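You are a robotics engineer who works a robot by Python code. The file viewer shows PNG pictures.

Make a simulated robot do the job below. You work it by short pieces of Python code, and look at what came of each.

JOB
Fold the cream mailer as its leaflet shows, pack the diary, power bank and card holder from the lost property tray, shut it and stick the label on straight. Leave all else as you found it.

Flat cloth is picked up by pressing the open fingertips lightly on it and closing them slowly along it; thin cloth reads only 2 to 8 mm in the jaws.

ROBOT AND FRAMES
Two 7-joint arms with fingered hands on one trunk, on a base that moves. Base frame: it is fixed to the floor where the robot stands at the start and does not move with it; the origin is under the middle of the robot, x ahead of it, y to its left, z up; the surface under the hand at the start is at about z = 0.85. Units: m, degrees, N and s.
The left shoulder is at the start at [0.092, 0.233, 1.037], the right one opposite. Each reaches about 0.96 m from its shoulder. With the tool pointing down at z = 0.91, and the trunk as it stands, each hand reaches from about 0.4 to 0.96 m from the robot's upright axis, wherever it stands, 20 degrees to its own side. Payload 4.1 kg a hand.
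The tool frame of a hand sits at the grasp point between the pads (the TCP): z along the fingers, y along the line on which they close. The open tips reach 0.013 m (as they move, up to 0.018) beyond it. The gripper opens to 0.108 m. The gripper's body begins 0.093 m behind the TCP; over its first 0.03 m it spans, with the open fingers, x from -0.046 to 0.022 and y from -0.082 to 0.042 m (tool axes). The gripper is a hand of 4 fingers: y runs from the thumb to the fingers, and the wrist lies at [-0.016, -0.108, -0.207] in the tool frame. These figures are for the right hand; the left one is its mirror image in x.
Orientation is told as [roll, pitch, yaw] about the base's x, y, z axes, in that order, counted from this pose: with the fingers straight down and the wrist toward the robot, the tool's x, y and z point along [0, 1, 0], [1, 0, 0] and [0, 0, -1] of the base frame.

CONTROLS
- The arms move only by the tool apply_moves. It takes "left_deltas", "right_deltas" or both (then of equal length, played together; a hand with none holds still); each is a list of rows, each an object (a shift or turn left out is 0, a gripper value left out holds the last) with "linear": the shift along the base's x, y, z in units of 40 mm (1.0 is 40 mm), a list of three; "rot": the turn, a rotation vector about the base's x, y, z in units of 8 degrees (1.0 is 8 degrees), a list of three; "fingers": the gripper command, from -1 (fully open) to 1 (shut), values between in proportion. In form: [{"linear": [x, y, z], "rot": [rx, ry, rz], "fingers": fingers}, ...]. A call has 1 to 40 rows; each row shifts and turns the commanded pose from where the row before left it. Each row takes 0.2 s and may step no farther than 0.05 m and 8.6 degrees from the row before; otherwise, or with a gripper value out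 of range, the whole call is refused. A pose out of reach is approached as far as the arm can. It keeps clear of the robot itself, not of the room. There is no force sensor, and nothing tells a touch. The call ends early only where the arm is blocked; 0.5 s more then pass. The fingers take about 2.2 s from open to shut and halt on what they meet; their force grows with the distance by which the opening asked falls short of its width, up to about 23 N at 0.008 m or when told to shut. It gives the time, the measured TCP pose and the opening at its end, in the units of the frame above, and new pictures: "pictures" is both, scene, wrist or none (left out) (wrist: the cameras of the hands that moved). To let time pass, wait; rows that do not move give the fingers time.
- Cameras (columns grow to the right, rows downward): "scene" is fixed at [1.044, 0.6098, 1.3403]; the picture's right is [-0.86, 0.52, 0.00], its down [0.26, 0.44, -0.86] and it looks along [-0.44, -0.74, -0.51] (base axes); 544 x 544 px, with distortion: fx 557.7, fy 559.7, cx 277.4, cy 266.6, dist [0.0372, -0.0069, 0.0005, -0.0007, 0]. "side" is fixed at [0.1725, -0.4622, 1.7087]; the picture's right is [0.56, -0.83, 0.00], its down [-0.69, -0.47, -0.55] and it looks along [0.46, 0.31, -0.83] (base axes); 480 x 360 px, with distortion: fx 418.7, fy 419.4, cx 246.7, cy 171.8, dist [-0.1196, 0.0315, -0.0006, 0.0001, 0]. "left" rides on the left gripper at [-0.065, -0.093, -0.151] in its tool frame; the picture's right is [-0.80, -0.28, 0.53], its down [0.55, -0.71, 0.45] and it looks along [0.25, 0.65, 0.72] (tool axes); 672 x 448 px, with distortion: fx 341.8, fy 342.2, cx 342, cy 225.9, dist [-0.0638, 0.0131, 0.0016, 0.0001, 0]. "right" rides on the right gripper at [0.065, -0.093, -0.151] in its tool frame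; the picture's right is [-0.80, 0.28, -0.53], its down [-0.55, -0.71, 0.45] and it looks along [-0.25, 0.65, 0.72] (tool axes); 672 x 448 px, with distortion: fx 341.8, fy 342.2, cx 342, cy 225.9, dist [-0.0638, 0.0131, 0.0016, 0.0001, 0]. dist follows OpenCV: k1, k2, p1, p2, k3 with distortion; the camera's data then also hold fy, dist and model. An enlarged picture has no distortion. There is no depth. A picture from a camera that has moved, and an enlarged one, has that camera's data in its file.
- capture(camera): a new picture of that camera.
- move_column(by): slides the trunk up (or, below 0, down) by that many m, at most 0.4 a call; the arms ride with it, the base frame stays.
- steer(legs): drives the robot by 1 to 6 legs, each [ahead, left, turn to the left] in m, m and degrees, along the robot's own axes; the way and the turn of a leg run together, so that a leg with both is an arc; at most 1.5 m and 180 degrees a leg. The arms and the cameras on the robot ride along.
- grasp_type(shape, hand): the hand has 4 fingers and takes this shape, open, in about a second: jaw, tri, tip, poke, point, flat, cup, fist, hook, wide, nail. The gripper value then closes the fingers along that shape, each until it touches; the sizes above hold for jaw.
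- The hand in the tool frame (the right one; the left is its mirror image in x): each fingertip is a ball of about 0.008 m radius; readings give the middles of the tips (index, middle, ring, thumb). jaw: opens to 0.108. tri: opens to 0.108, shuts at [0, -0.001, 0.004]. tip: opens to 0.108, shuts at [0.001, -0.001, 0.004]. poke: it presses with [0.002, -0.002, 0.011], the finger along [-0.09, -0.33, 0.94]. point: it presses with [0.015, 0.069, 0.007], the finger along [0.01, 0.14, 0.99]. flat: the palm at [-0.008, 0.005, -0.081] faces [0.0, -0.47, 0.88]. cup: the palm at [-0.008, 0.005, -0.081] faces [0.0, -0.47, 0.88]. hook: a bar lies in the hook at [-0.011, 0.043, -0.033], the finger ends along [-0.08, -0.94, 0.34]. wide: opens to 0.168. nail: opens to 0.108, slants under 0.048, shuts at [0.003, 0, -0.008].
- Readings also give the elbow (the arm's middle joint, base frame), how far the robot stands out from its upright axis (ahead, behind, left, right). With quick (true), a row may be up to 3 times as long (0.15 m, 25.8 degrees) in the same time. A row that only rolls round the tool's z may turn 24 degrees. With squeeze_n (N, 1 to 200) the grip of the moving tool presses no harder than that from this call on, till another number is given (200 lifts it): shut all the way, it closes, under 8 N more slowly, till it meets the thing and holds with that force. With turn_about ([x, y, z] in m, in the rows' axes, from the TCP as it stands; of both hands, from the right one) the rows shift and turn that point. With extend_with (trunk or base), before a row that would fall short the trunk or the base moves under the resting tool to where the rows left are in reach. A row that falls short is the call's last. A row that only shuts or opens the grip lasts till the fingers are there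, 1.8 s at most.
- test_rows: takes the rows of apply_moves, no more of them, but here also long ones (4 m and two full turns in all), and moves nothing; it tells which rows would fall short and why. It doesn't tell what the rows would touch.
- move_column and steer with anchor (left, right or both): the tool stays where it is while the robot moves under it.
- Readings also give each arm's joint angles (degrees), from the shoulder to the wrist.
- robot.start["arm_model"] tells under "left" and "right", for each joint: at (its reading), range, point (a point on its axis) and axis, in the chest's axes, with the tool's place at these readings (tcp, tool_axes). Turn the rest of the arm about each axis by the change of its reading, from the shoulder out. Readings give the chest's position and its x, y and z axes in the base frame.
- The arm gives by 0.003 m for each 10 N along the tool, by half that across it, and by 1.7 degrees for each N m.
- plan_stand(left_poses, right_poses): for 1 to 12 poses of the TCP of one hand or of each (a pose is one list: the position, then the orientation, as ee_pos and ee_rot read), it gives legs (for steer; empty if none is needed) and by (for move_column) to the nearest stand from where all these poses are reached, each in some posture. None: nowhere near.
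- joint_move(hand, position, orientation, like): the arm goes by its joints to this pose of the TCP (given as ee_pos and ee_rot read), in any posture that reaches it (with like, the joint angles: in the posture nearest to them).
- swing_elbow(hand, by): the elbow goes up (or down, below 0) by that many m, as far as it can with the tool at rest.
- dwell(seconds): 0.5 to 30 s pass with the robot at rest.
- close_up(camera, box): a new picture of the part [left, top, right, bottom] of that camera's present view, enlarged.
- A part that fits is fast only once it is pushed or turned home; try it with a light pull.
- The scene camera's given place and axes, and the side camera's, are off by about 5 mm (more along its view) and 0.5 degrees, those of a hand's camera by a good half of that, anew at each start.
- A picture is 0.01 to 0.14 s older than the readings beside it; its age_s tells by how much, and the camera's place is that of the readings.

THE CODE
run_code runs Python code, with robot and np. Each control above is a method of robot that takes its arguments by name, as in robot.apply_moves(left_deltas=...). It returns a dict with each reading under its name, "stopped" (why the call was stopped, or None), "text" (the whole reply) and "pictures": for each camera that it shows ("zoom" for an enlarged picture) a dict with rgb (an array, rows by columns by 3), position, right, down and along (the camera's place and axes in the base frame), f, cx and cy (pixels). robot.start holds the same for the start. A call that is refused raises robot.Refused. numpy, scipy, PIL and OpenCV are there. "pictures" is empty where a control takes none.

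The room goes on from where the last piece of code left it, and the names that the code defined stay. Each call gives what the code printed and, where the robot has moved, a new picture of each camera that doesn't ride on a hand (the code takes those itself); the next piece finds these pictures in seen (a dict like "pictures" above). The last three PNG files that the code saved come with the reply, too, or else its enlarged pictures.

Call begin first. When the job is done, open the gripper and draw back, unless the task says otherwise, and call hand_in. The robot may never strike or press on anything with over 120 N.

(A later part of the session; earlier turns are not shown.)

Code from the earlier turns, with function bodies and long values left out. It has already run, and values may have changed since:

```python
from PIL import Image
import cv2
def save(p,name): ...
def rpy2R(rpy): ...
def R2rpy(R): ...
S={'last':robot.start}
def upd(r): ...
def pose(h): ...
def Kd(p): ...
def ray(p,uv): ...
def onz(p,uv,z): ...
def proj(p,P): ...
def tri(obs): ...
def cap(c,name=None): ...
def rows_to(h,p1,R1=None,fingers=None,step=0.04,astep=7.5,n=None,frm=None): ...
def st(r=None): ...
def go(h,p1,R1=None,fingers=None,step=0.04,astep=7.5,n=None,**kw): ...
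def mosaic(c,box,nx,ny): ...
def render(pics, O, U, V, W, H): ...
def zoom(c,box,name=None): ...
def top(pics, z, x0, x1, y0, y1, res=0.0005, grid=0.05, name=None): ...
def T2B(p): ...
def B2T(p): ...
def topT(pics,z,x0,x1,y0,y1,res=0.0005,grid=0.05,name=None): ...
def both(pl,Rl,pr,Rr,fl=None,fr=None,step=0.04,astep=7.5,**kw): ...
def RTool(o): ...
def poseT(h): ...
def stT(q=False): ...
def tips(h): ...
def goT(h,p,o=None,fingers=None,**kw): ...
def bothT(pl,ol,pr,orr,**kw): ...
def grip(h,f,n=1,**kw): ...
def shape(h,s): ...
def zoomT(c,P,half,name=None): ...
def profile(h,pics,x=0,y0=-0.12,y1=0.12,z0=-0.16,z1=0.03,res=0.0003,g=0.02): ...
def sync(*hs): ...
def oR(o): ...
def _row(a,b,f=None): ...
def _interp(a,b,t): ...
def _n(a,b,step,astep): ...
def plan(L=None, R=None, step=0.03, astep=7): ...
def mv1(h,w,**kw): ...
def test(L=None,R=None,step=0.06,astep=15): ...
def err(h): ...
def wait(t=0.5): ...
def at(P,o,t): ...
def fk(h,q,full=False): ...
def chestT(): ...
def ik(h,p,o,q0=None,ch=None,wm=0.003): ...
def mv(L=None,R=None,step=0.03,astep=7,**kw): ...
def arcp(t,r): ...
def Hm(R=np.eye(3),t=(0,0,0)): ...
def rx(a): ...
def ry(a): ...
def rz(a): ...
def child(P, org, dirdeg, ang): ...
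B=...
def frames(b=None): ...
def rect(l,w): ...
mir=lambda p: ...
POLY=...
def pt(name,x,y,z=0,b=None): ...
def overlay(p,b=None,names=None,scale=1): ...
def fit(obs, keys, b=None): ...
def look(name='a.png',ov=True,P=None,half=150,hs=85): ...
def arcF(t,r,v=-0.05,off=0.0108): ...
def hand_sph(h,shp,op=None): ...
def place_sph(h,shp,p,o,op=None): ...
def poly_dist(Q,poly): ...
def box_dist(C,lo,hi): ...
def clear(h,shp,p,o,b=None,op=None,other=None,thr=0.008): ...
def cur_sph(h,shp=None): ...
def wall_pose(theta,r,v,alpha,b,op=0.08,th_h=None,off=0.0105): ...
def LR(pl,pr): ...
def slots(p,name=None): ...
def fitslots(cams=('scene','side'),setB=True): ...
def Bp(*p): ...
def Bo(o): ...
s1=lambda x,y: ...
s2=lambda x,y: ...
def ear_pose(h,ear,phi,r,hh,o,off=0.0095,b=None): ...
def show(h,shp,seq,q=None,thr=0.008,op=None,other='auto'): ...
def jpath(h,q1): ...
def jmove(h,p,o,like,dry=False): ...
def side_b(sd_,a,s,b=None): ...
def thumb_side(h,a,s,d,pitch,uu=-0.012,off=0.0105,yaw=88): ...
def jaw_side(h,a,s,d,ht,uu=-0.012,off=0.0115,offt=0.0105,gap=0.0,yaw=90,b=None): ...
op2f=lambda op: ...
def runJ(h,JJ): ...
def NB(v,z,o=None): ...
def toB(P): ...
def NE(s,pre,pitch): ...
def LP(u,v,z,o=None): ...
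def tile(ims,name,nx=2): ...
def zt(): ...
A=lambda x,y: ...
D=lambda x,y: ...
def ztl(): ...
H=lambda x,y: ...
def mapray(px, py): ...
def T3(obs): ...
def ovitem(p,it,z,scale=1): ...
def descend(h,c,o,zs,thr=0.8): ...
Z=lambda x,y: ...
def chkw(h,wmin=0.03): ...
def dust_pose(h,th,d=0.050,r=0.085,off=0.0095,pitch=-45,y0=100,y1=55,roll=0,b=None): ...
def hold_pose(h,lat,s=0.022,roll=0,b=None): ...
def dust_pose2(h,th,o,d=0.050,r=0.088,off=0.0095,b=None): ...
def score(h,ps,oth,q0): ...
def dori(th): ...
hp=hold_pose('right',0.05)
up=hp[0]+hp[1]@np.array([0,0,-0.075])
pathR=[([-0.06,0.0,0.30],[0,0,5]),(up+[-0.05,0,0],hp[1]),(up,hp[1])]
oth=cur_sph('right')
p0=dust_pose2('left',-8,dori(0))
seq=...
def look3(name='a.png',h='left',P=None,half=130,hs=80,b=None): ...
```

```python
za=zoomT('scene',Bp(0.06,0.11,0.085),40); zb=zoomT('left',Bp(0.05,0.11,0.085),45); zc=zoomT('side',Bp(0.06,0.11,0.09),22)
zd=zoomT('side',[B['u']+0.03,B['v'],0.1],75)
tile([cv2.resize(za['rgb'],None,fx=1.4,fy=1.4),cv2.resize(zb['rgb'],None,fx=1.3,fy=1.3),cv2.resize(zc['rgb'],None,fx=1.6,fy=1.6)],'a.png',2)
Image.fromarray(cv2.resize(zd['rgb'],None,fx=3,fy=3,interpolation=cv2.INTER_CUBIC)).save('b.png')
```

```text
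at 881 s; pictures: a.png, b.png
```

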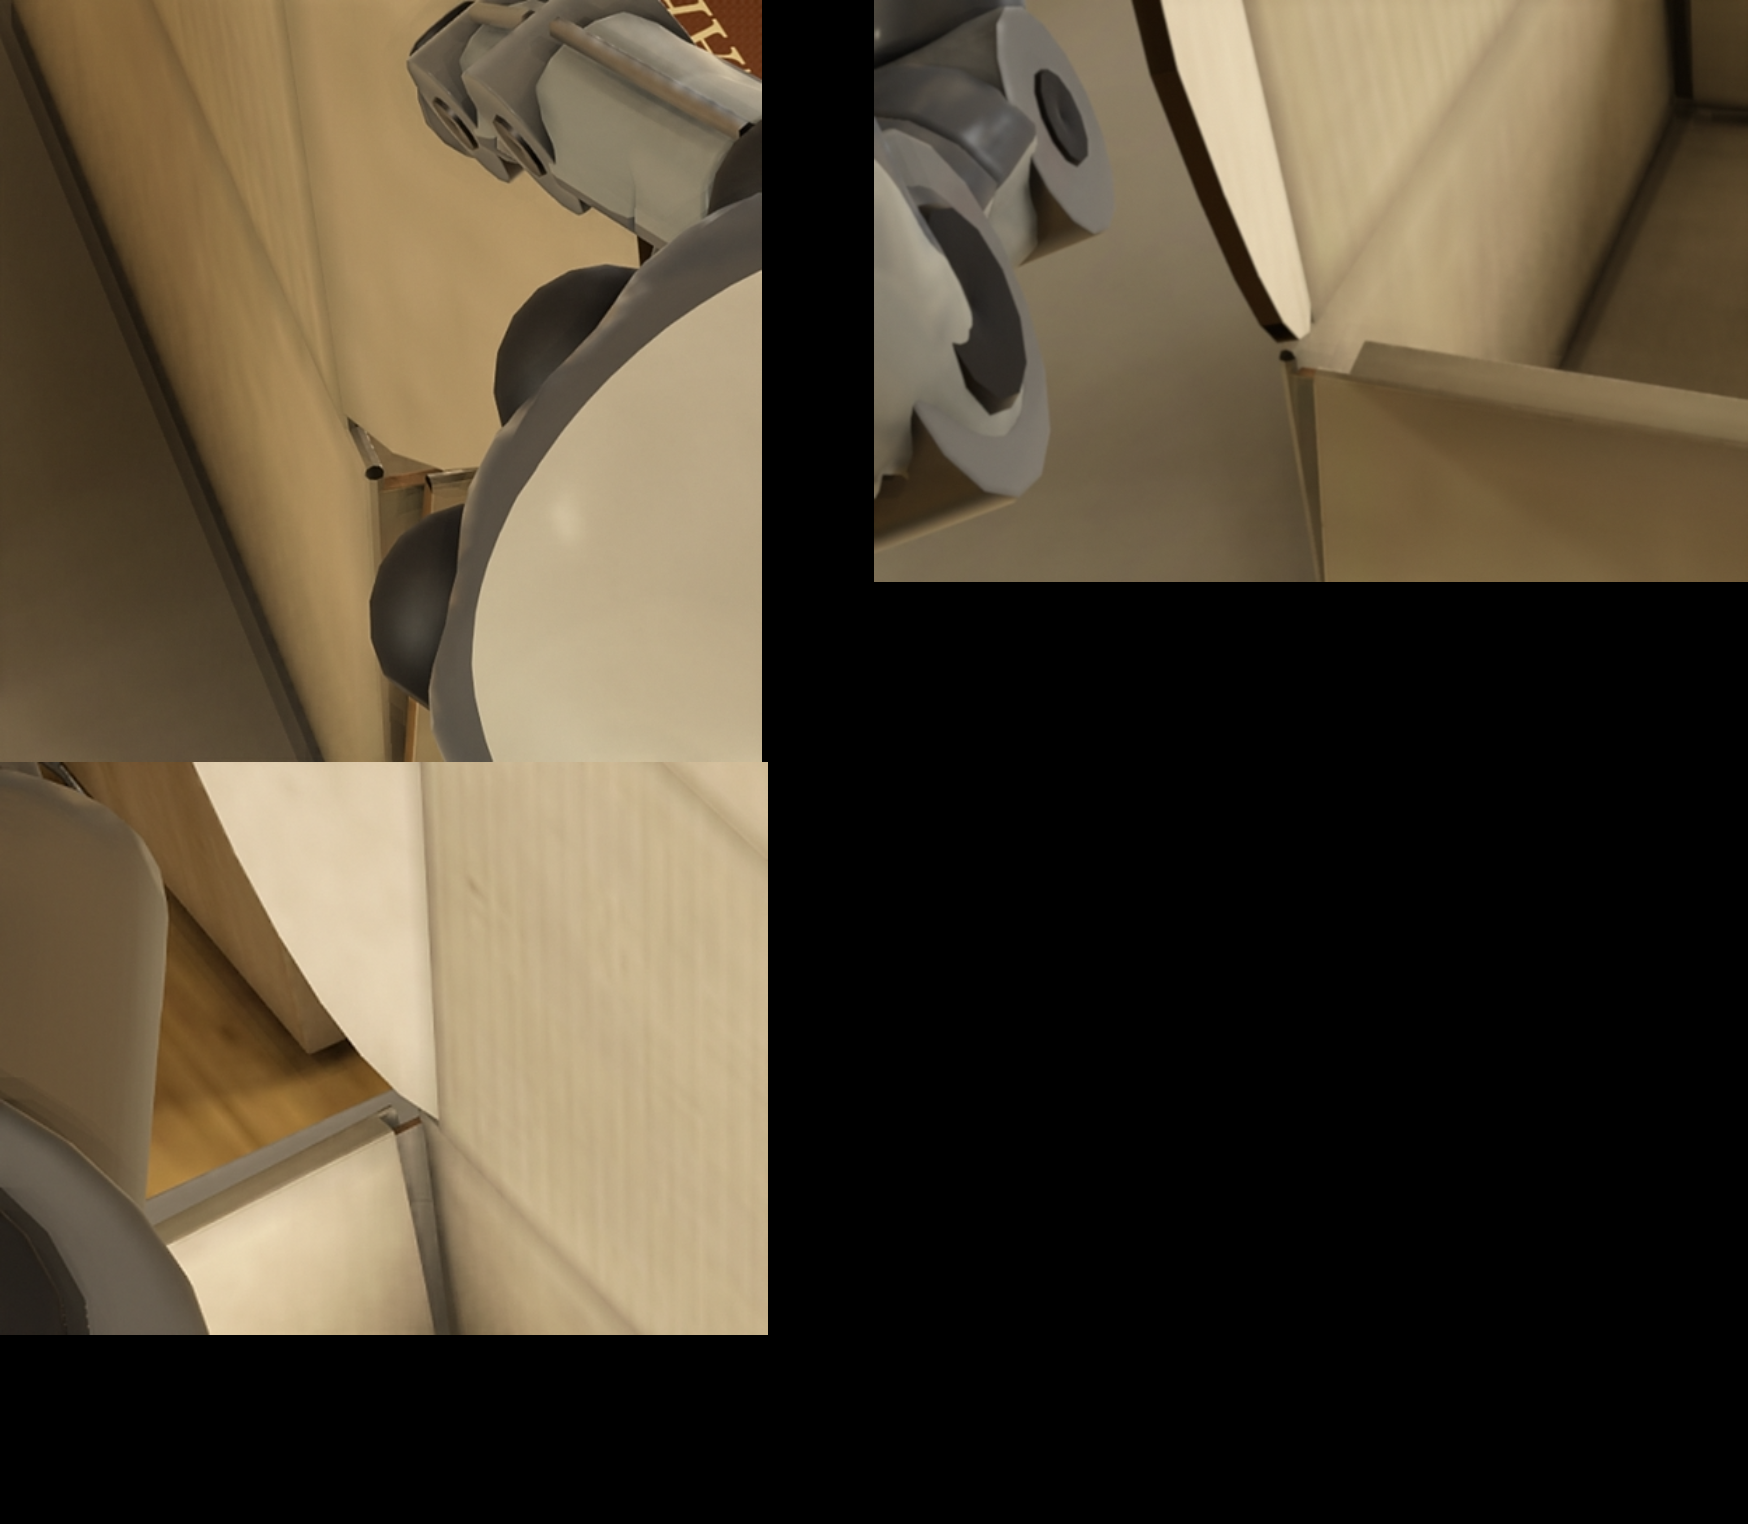

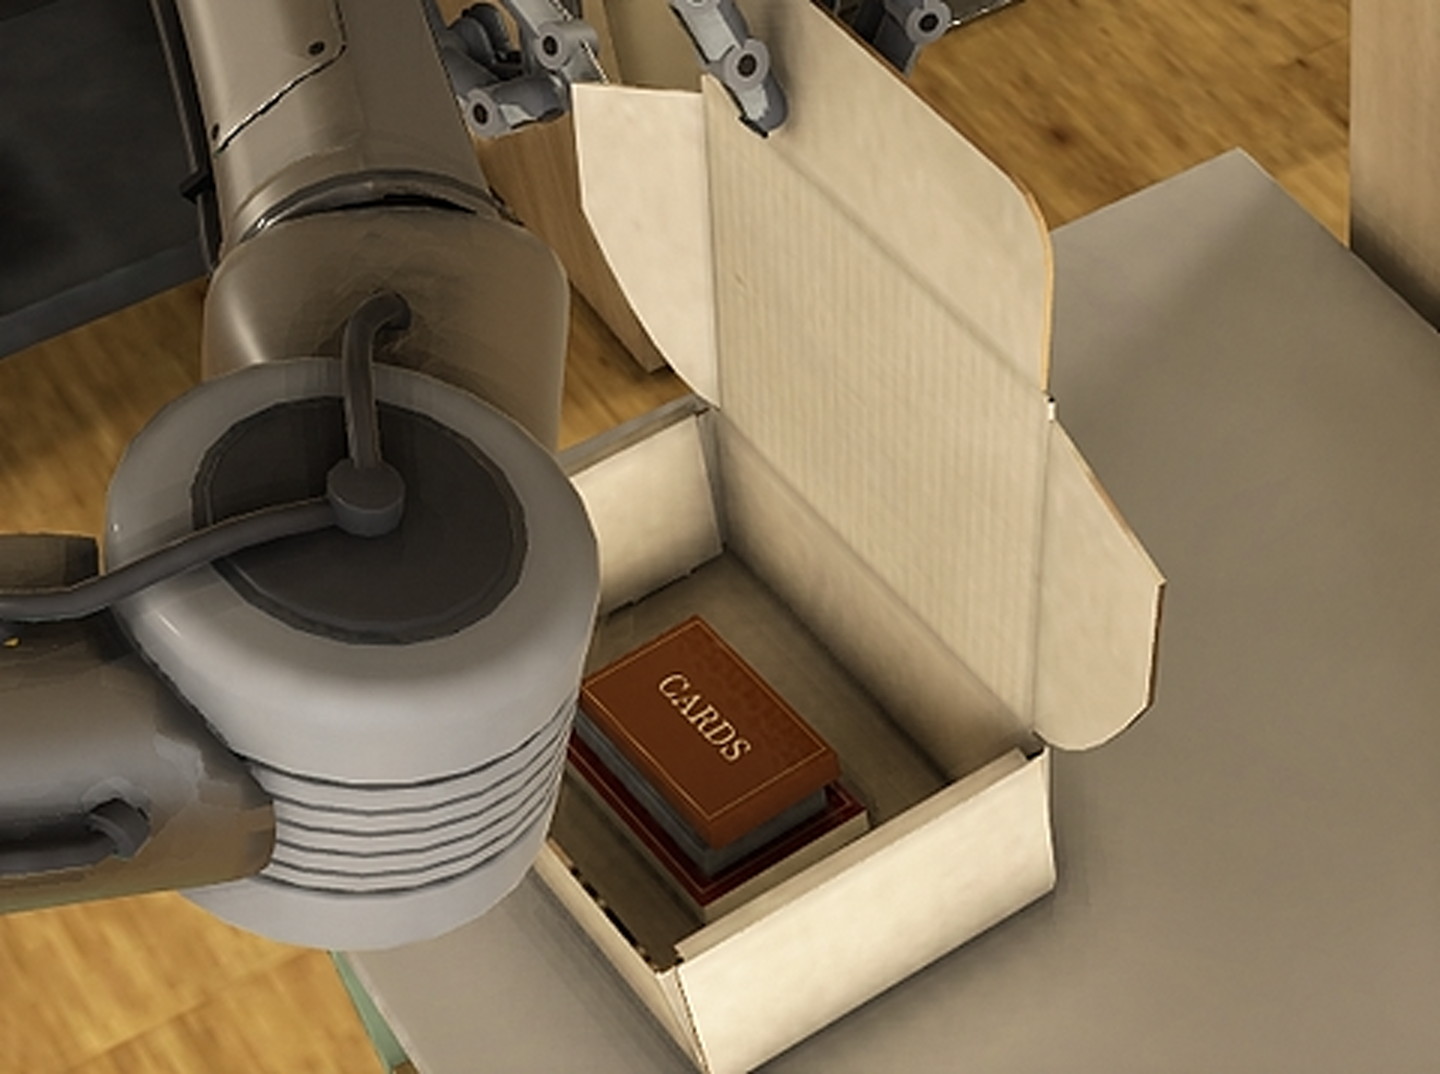

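```python
def U(x,y,s): return np.array([(x+0.5)/s-0.5,(y+0.5)/s-0.5])
z1=S['z1']
obs=[(zd,U(703,77,3),'lid',0.146,0.107),(zd,U(1050,400,3),'lid',0.146,-0.107),(zd,U(718,408,3),'lid',0,0.107),(zd,U(1035,735,3),'lid',0,-0.107),
(zd,U(573,85,3),'dl',0.064,-0.117),(zd,U(583,207,3),'dl',0.064,-0.063),(zd,U(1162,585,3),'dr',0.064,0.117),(zd,U(1150,705,3),'dr',0.064,0.063),(zd,U(1053,885,3),'base',0.076,-0.118),
(z1,U(500,520,1.4),'dl',0.064,-0.117),(z1,U(373,362,1.4),'lid',0.146,0.107),(z1,U(600,362,1.4),'F',0.073,0.1145),(z1,U(298,503,1.4),'base',0.076,-0.118)]
B.update(fit(obs,['u','v','yaw','Bk','lid','dl']))
look3()
```

```text
{'u': -0.0421, 'v': 0.0812, 'yaw': 3.1796, 'Bk': 83.9408, 'lid': -1.5007, 'dl': 19.392} res [-1.3  0.1 -0.7  1.2  1.5  2.   0.1 -0.1 -1.8 -0.4 -0.5  1.6 -0.5  0.2  0.2  1.7 -0.7  1.7 -1.   0.  -0.8  1.4  0.1 -3.3 -1.1  6. ]
at 881 s; pictures: a.png
```

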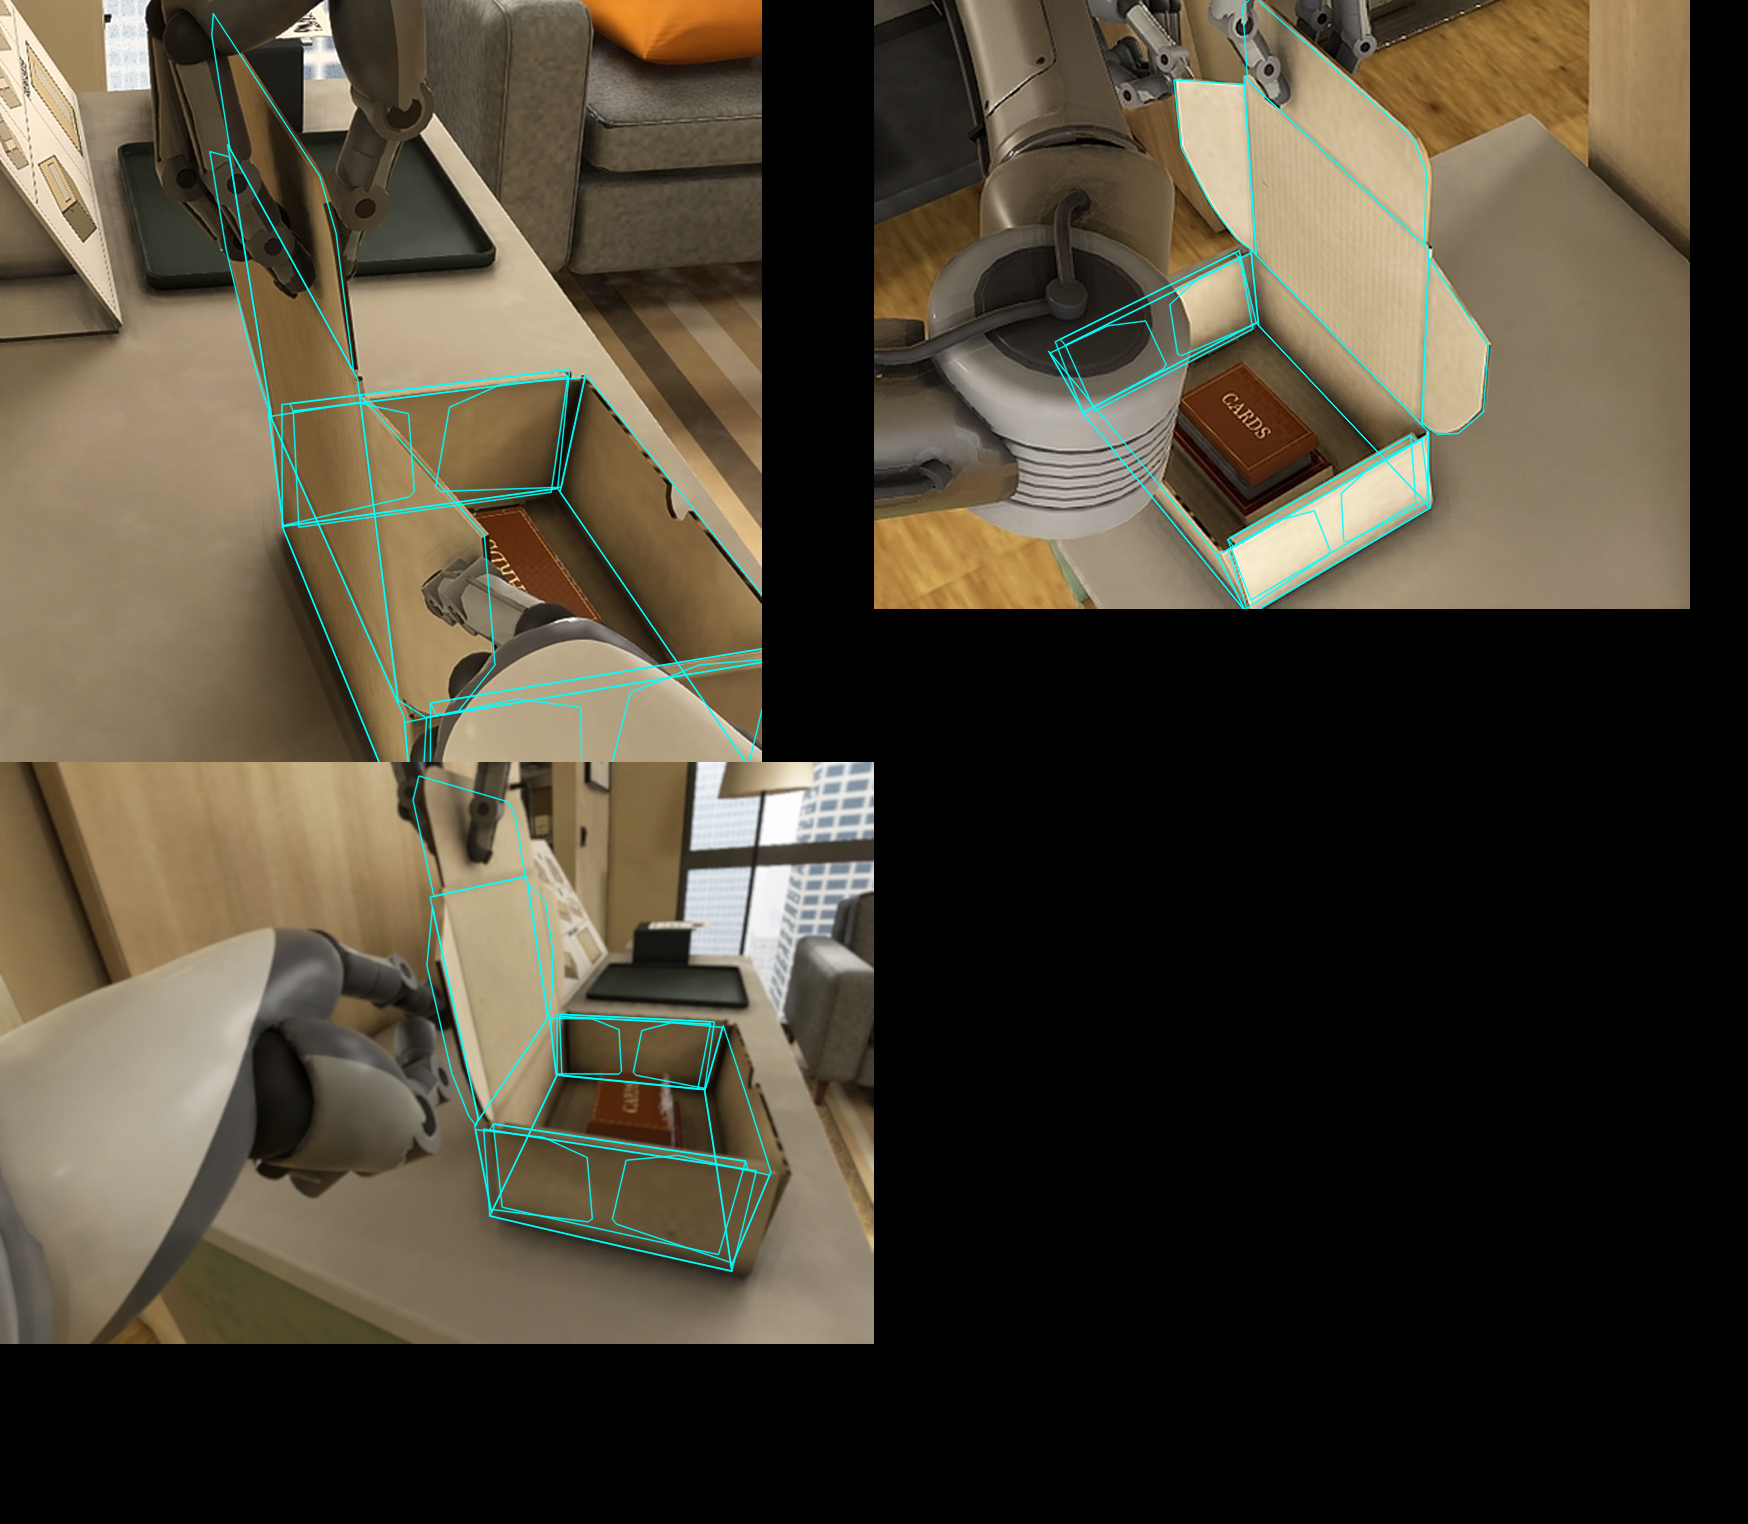

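```python
p0=dust_pose2('left',-12,dori(0))
mv(L=[dust_pose2('left',5,dori(20))[:2],p0[:2]],step=0.008); wait()
grip('right',op2f(0.045),2); wait()
mv(R=[(up,hp[1])],step=0.02)
B['dl']=3
mv(R=[(up+[-0.08,-0.03,0],hp[1]),(Bp(-0.09,-0.03,0.17),Bo([0,3,0]))],step=0.035); wait()
look3(h='right',P=[B['u']+0.03,B['v'],0.12],half=170)
```

```text
at 889 s; pictures: scene, side, a.png
```

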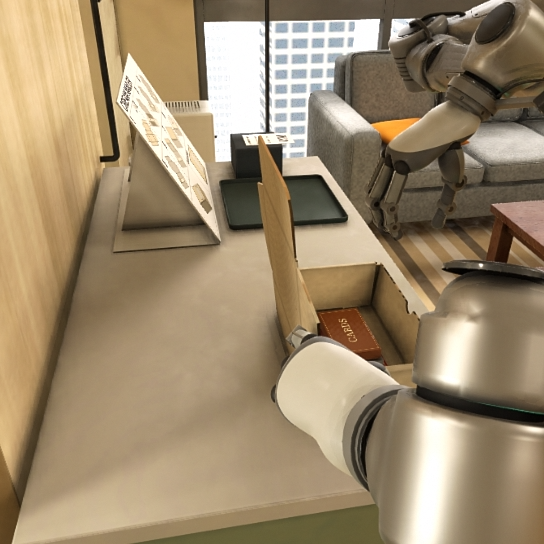

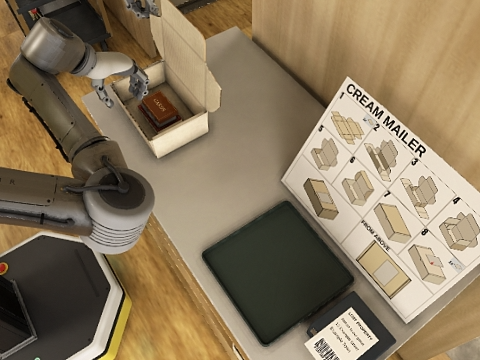

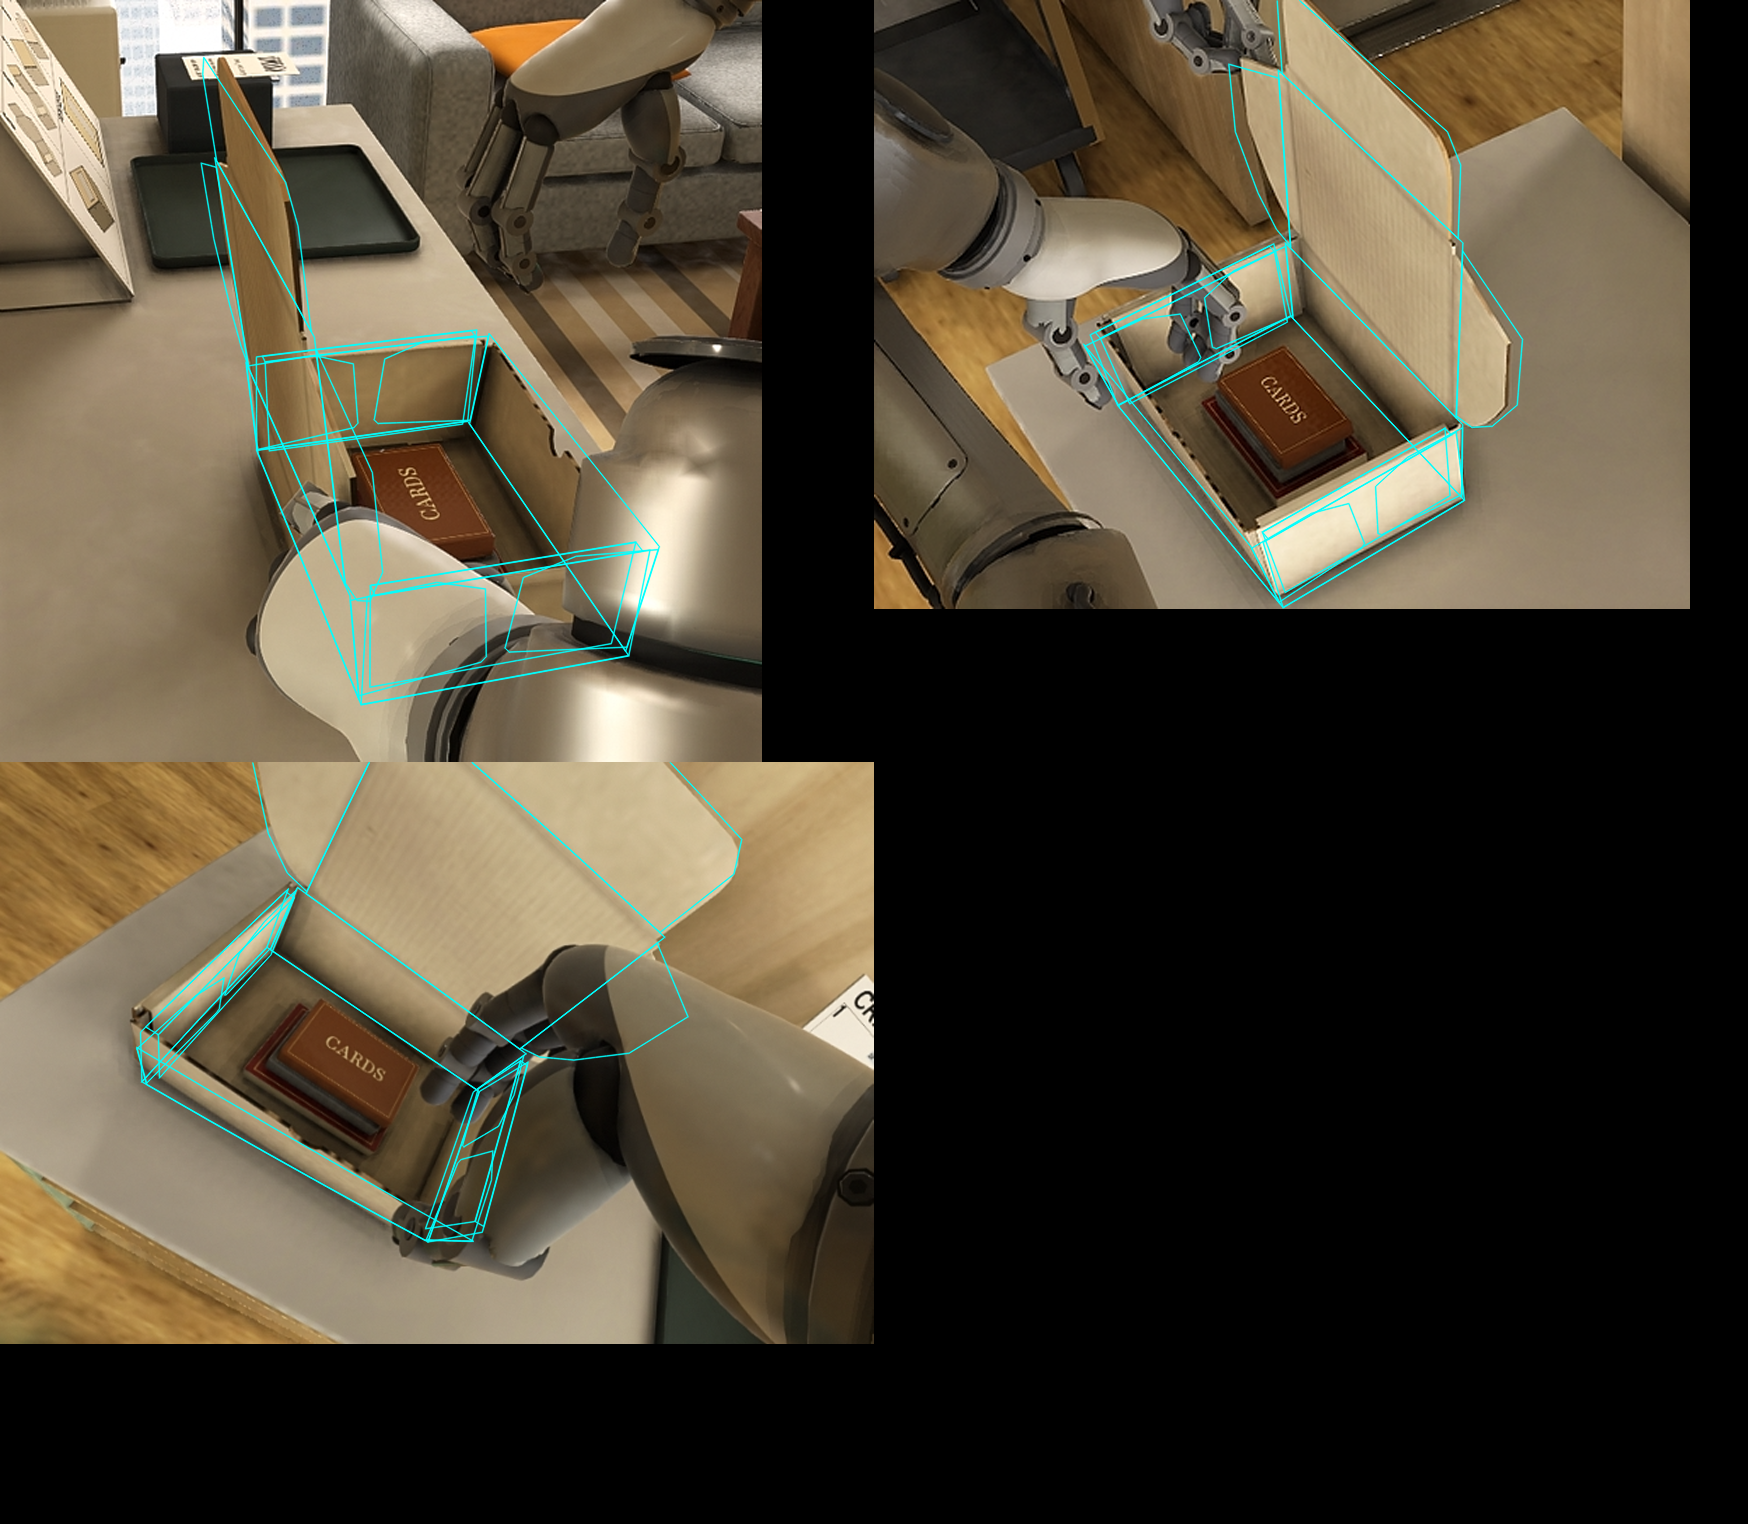

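```python
from scipy.optimize import minimize
from scipy.ndimage import map_coordinates
from matplotlib.path import Path as _P
```

```text
Traceback (most recent call last):
  File "code134", line 4, in <module>
    from matplotlib.path import Path as _P
ModuleNotFoundError: No module named 'matplotlib'
at 889 s; pictures: none, as the robot has not moved
```

```python
from scipy.optimize import minimize
from scipy.ndimage import map_coordinates
VIS=['base','F','Bk','lid','tuck','dl','dr','L1','L2','L3','R1','R2','R3']
def inpoly(Q,poly):
    poly=np.array(poly,float);e=np.roll(poly,-1,0)-poly
    cr=e[None,:,0]*(Q[:,None,1]-poly[None,:,1])-e[None,:,1]*(Q[:,None,0]-poly[None,:,0])
    return (cr>=0).all(1)|(cr<=0).all(1)
def edge_samples(names,ds=0.006):
    out=[]
    for n in names:
        P=np.array(POLY[n],float)
        for a,b_ in zip(P,np.roll(P,-1,0)):
            L=np.linalg.norm(b_-a)
            if L<0.01: continue
            for t in np.arange(ds/2,L,ds): out.append((n,a+(b_-a)*t/L,(b_-a)/L))
    return out
def efit(pics,keys,b=None,names=('base','F','lid','tuck','dl','dr','L1','L3','R1','R3'),sig=(5,2.5,1.2),starts=({},)):
    b=dict(b or B); sm=edge_samples(names); nm=np.array([s[0] for s in sm]); XY=np.array([np.r_[s[1],0,1] for s in sm]); D=np.array([np.r_[s[2],0,0] for s in sm])
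    def pts(bb):
        F=frames(bb); P=np.zeros((len(sm),3));T=np.zeros((len(sm),3))
        for n in names:
            m=nm==n; P[m]=(XY[m]@F[n].T)[:,:3]; T[m]=(D[m]@F[n].T)[:,:3]
        return P,T,F
    def visible(bb,p):
        P,T,F=pts(bb); C=B2T(p['position']); v=np.ones(len(P),bool)
        for n in VIS:
            M=F[n]; c=(C-M[:3,3])@M[:3,:3]; Q=(P-M[:3,3])@M[:3,:3]
            t=c[2]/(c[2]-Q[:,2]+1e-12); X=c[None]+(Q-c[None])*t[:,None]
            dist=np.linalg.norm(Q-X,axis=1)
            v&=~((t>0)&(t<1)&(dist>0.006)&inpoly(X[:,:2],POLY[n]))
        return v
    scl=np.array([0.001 if k in'uvz' else (0.4 if k=='yaw' else 1) for k in keys])
    G={}
    for s in sig:
        G[s]=[]
        for p in pics:
            im=cv2.GaussianBlur(np.log(p['rgb'].astype(np.float32)+20),(0,0),s)
            G[s].append((cv2.Sobel(im,cv2.CV_32F,1,0)/8*s,cv2.Sobel(im,cv2.CV_32F,0,1)/8*s))
    best=None
    for st in starts:
        bb=dict(b);bb.update(st)
        for s in sig:
            V=[visible(bb,p) for p in pics]; x0=np.array([bb[k] for k in keys])/scl
            def f(x):
                b2=dict(bb);b2.update(zip(keys,x*scl));P,T,_=pts(b2);tot=0
                for p,(gx,gy),v in zip(pics,G[s],V):
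                    a=proj(p,T2B(P[v]));d=proj(p,T2B(P[v]+0.002*T[v]))-a;d/=np.linalg.norm(d,axis=1,keepdims=True)+1e-9
                    m=a.astype(np.float32)[None]
                    X=cv2.remap(gx,m[...,0],m[...,1],cv2.INTER_LINEAR)[0];Y=cv2.remap(gy,m[...,0],m[...,1],cv2.INTER_LINEAR)[0]
                    gn=np.linalg.norm(X*d[:,1:2]-Y*d[:,0:1],axis=1);gt=np.linalg.norm(X*d[:,0:1]+Y*d[:,1:2],axis=1)
                    tot+=np.sqrt(np.maximum(gn-gt,0)+0.003).sum()
                return -tot
            r=minimize(f,x0,method='Nelder-Mead',options=dict(initial_simplex=np.vstack([x0,x0+np.eye(len(keys))*s*0.8]),xatol=0.1,fatol=0.01,maxfev=500))
            bb.update(zip(keys,r.x*scl))
        if best is None or r.fun<best[0]: best=(r.fun,bb)
    print(round(best[0],1),{k:round(float(best[1][k]),4 if k in'uvz' else 1) for k in keys}); return {k:float(best[1][k]) for k in keys}
import time
t0=time.time()
B.update(efit([S['z1'],S['z2']],['u','v','yaw','Bk','lid','dl'],starts=({},dict(u=-0.037,v=0.088,yaw=0,lid=0,Bk=85))))
print(time.time()-t0)
tile([overlay(S['z1'],B,scale=1.5),overlay(S['z2'],B,scale=2)],'a.png',2)
```

```text
-437.8 {'u': -0.0343, 'v': 0.0885, 'yaw': -0.1, 'Bk': 85.4, 'lid': 0.1, 'dl': 3.8}
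5.9514853954315186
at 889 s; pictures: a.png
```

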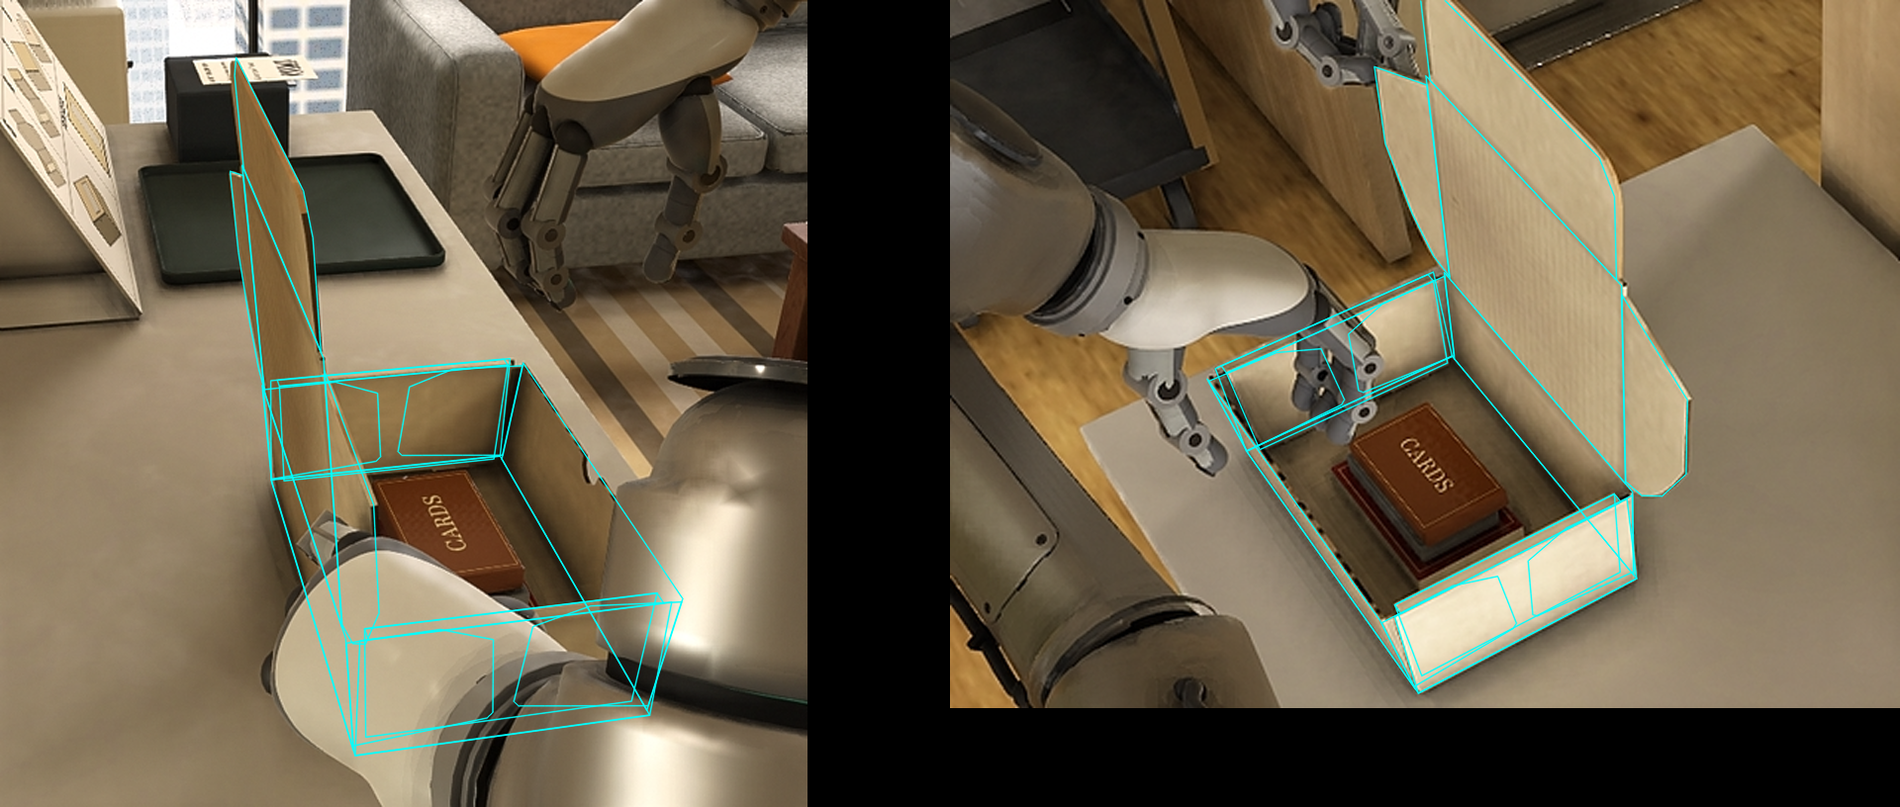

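```python
grip('right',op2f(0.022),1); wait()
ho=Bo([0,3,0]); hc=Bp(-0.0805,-0.03,0)[:2]
print(clear('right','jaw',np.r_[hc,0.016],ho,op=0.022,thr=0.01))
oth=place_sph('right','jaw',np.r_[hc,0.016],ho,0.022)
show('left','point',[dust_pose2('left',th,dori(th),d=0.05,r=0.068) for th in (0,45,90,115,140)],other=oth,thr=0.02)
mv(R=[(np.r_[hc+[-0.004,0],0.10],ho)],step=0.03); wait()
mv(R=[(np.r_[hc+[-0.003,0],0.06],ho),(np.r_[hc,0.025],ho)],step=0.012); wait()
z=descend('right',hc,ho,(0.018,0.015,0.013,0.011),thr=3.0)
look3(h='right',P=[B['u']+0.0,B['v'],0.10],half=170)
```

```text
{'base:iT': 0, 'base:mT': 0, 'base:m2': 3, 'table:iT': 3, 'table:mT': 3, 'base:i2': 4, 'base:rT': 4, 'F:mT': 6, 'F:iT': 6, 'table:m2': 6, 'table:tT': 6, 'base:r2': 7, 'F:rT': 7, 'table:i2': 7, 'table:rT': 7, 'F:i2': 8, 'table:r2': 10}
0 [0.03  0.303 0.121] ik 0.0 37 {'dl:iT': 0, 'dl:i2': 1, 'dl:i1': 6, 'dl:tT': 17}
1 [-0.008  0.287  0.108] ik 0.0 48 {'dl:iT': 0, 'dl:i2': 2, 'dl:i1': 13}
2 [-0.031  0.245  0.101] ik 0.0 43 {'dl:iT': 0, 'dl:i2': 3, 'dl:i1': 18}
3 [-0.031  0.221  0.1  ] ik 0.0 37 {'dl:iT': 0, 'dl:i2': 3, 'dl:i1': 19}
4 [-0.021  0.2    0.098] ik 0.0 41 {'dl:iT': 0, 'dl:i2': 3, 'dl:i1': 18}
0.018 [-2.   1.7  1. ] [0.0136 0.014  0.018  0.0172]
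0.015 [-0.1 -0.   1.2] [0.0108 0.0111 0.0151 0.0143]
0.013 [0.1 0.  3. ] [0.0108 0.0112 0.0148 0.0141]
0.011 [-1.1  0.8  6.5] [0.013  0.0129 0.0165 0.0155]
at 900 s; pictures: scene, side, a.png
```

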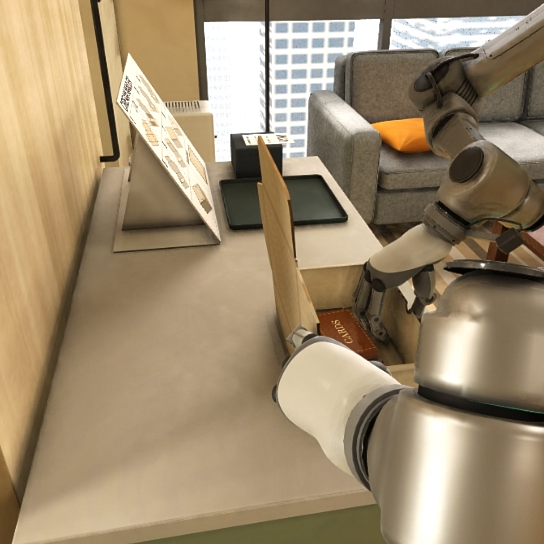

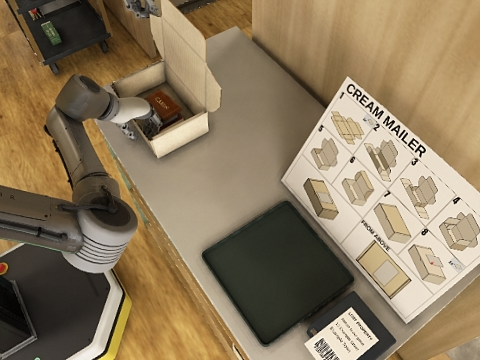

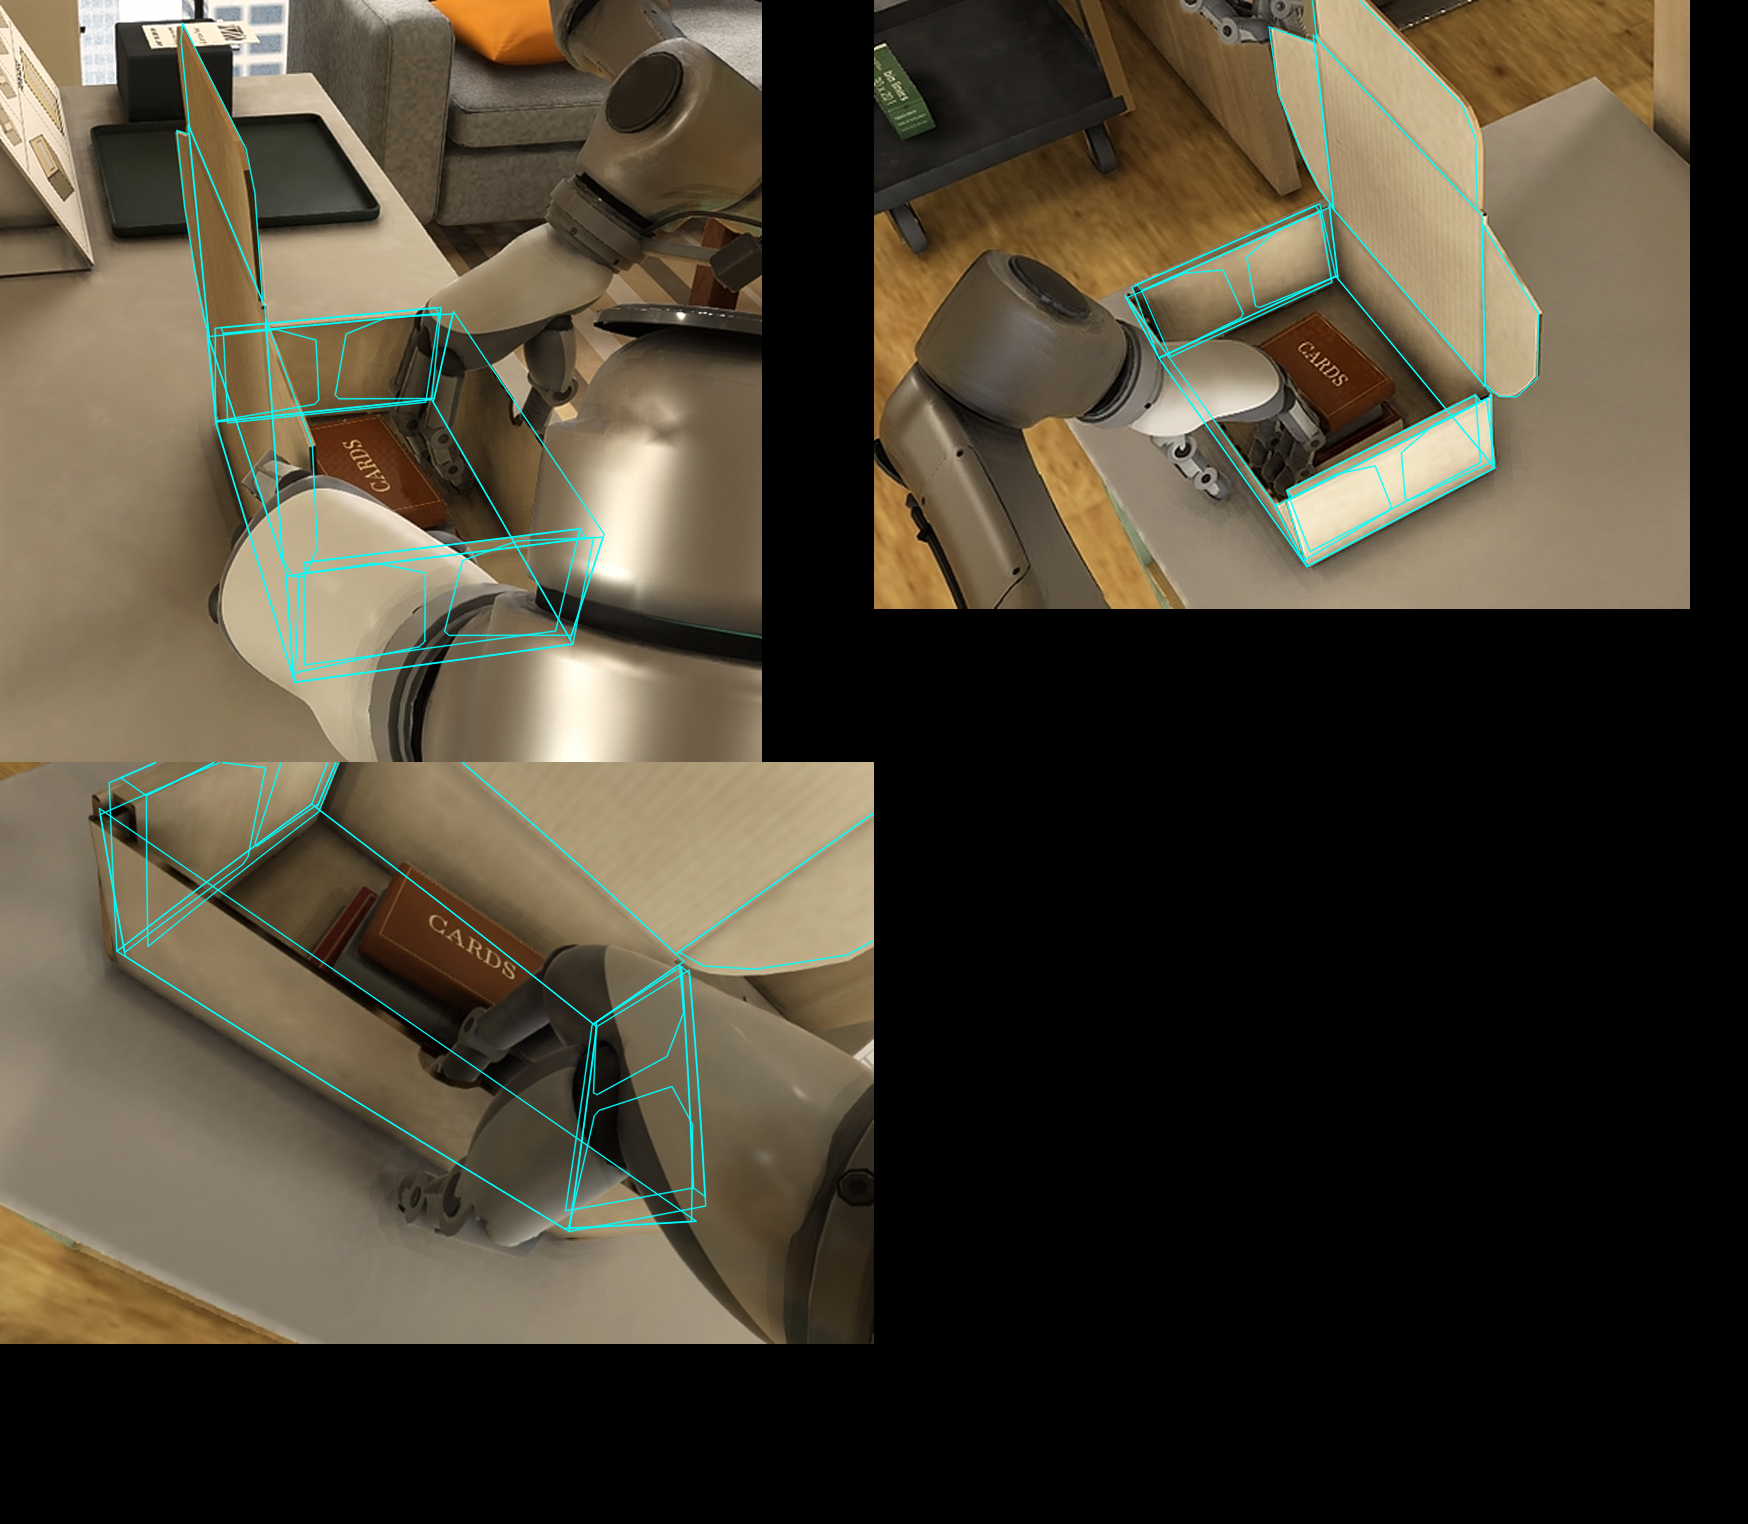

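```python
DS={'th':-10,'lid':0.0,'Bk':85.0}
def dstep(h,th,lid,Bk=None,d=0.050,r=0.070,n=None):
    Bk=DS['Bk'] if Bk is None else Bk
    n=n or max(1,int(abs(th-DS['th'])/8)+1,int(abs(lid-DS['lid'])/4)+1); W=[]
    for t in np.linspace(0,1,n+1)[1:]:
        b=dict(B,lid=DS['lid']+(lid-DS['lid'])*t,Bk=DS['Bk']+(Bk-DS['Bk'])*t); a=DS['th']+(th-DS['th'])*t
        W.append(dust_pose2(h,a,dori(a),d=d,r=r,b=b)[:2])
    mv1(h,W,step=0.008); wait(); DS.update(th=th,lid=lid,Bk=Bk); print('err',err(h))
def track(keys,starts=({},),name='a.png',h=None,P=None,half=170,hs=85,names=None):
    P=[B['u']+0.03,B['v'],0.12] if P is None else P
    S['z1']=zoomT('scene',P,half);S['z2']=zoomT('side',P,hs)
    kw={} if names is None else dict(names=names)
    B.update(efit([S['z1'],S['z2']],keys,starts=starts,**kw))
    ims=[overlay(S['z1'],B,scale=1.4),overlay(S['z2'],B,scale=1.9)]
    if h: S['w']=cap(h); ims.append(overlay(S['w'],B,scale=1.2))
    tile(ims,name,2)
def tipflap(h):
    k='dl' if h=='left' else 'dr'; M=frames()[k]; print('tip in flap frame',((tips(h)[0]-M[:3,3])@M[:3,:3]*1000).round(1))
dstep('left',-9,0,n=1); dstep('left',35,12,88)
track(['u','v','yaw','Bk','lid','dl'],starts=(dict(dl=35,lid=12,Bk=88),dict(dl=22,lid=20,Bk=88))); tipflap('left')
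```

```text
err [-0.6  0.7 -0.7]
err [-0.3  1.3  0.3]
-440.3 {'u': -0.0343, 'v': 0.0886, 'yaw': 0.1, 'Bk': 93.7, 'lid': 6.5, 'dl': 21.2}
tip in flap frame [ 50.4 -68.4  -5.1]
at 905 s; pictures: scene, side, a.png
```

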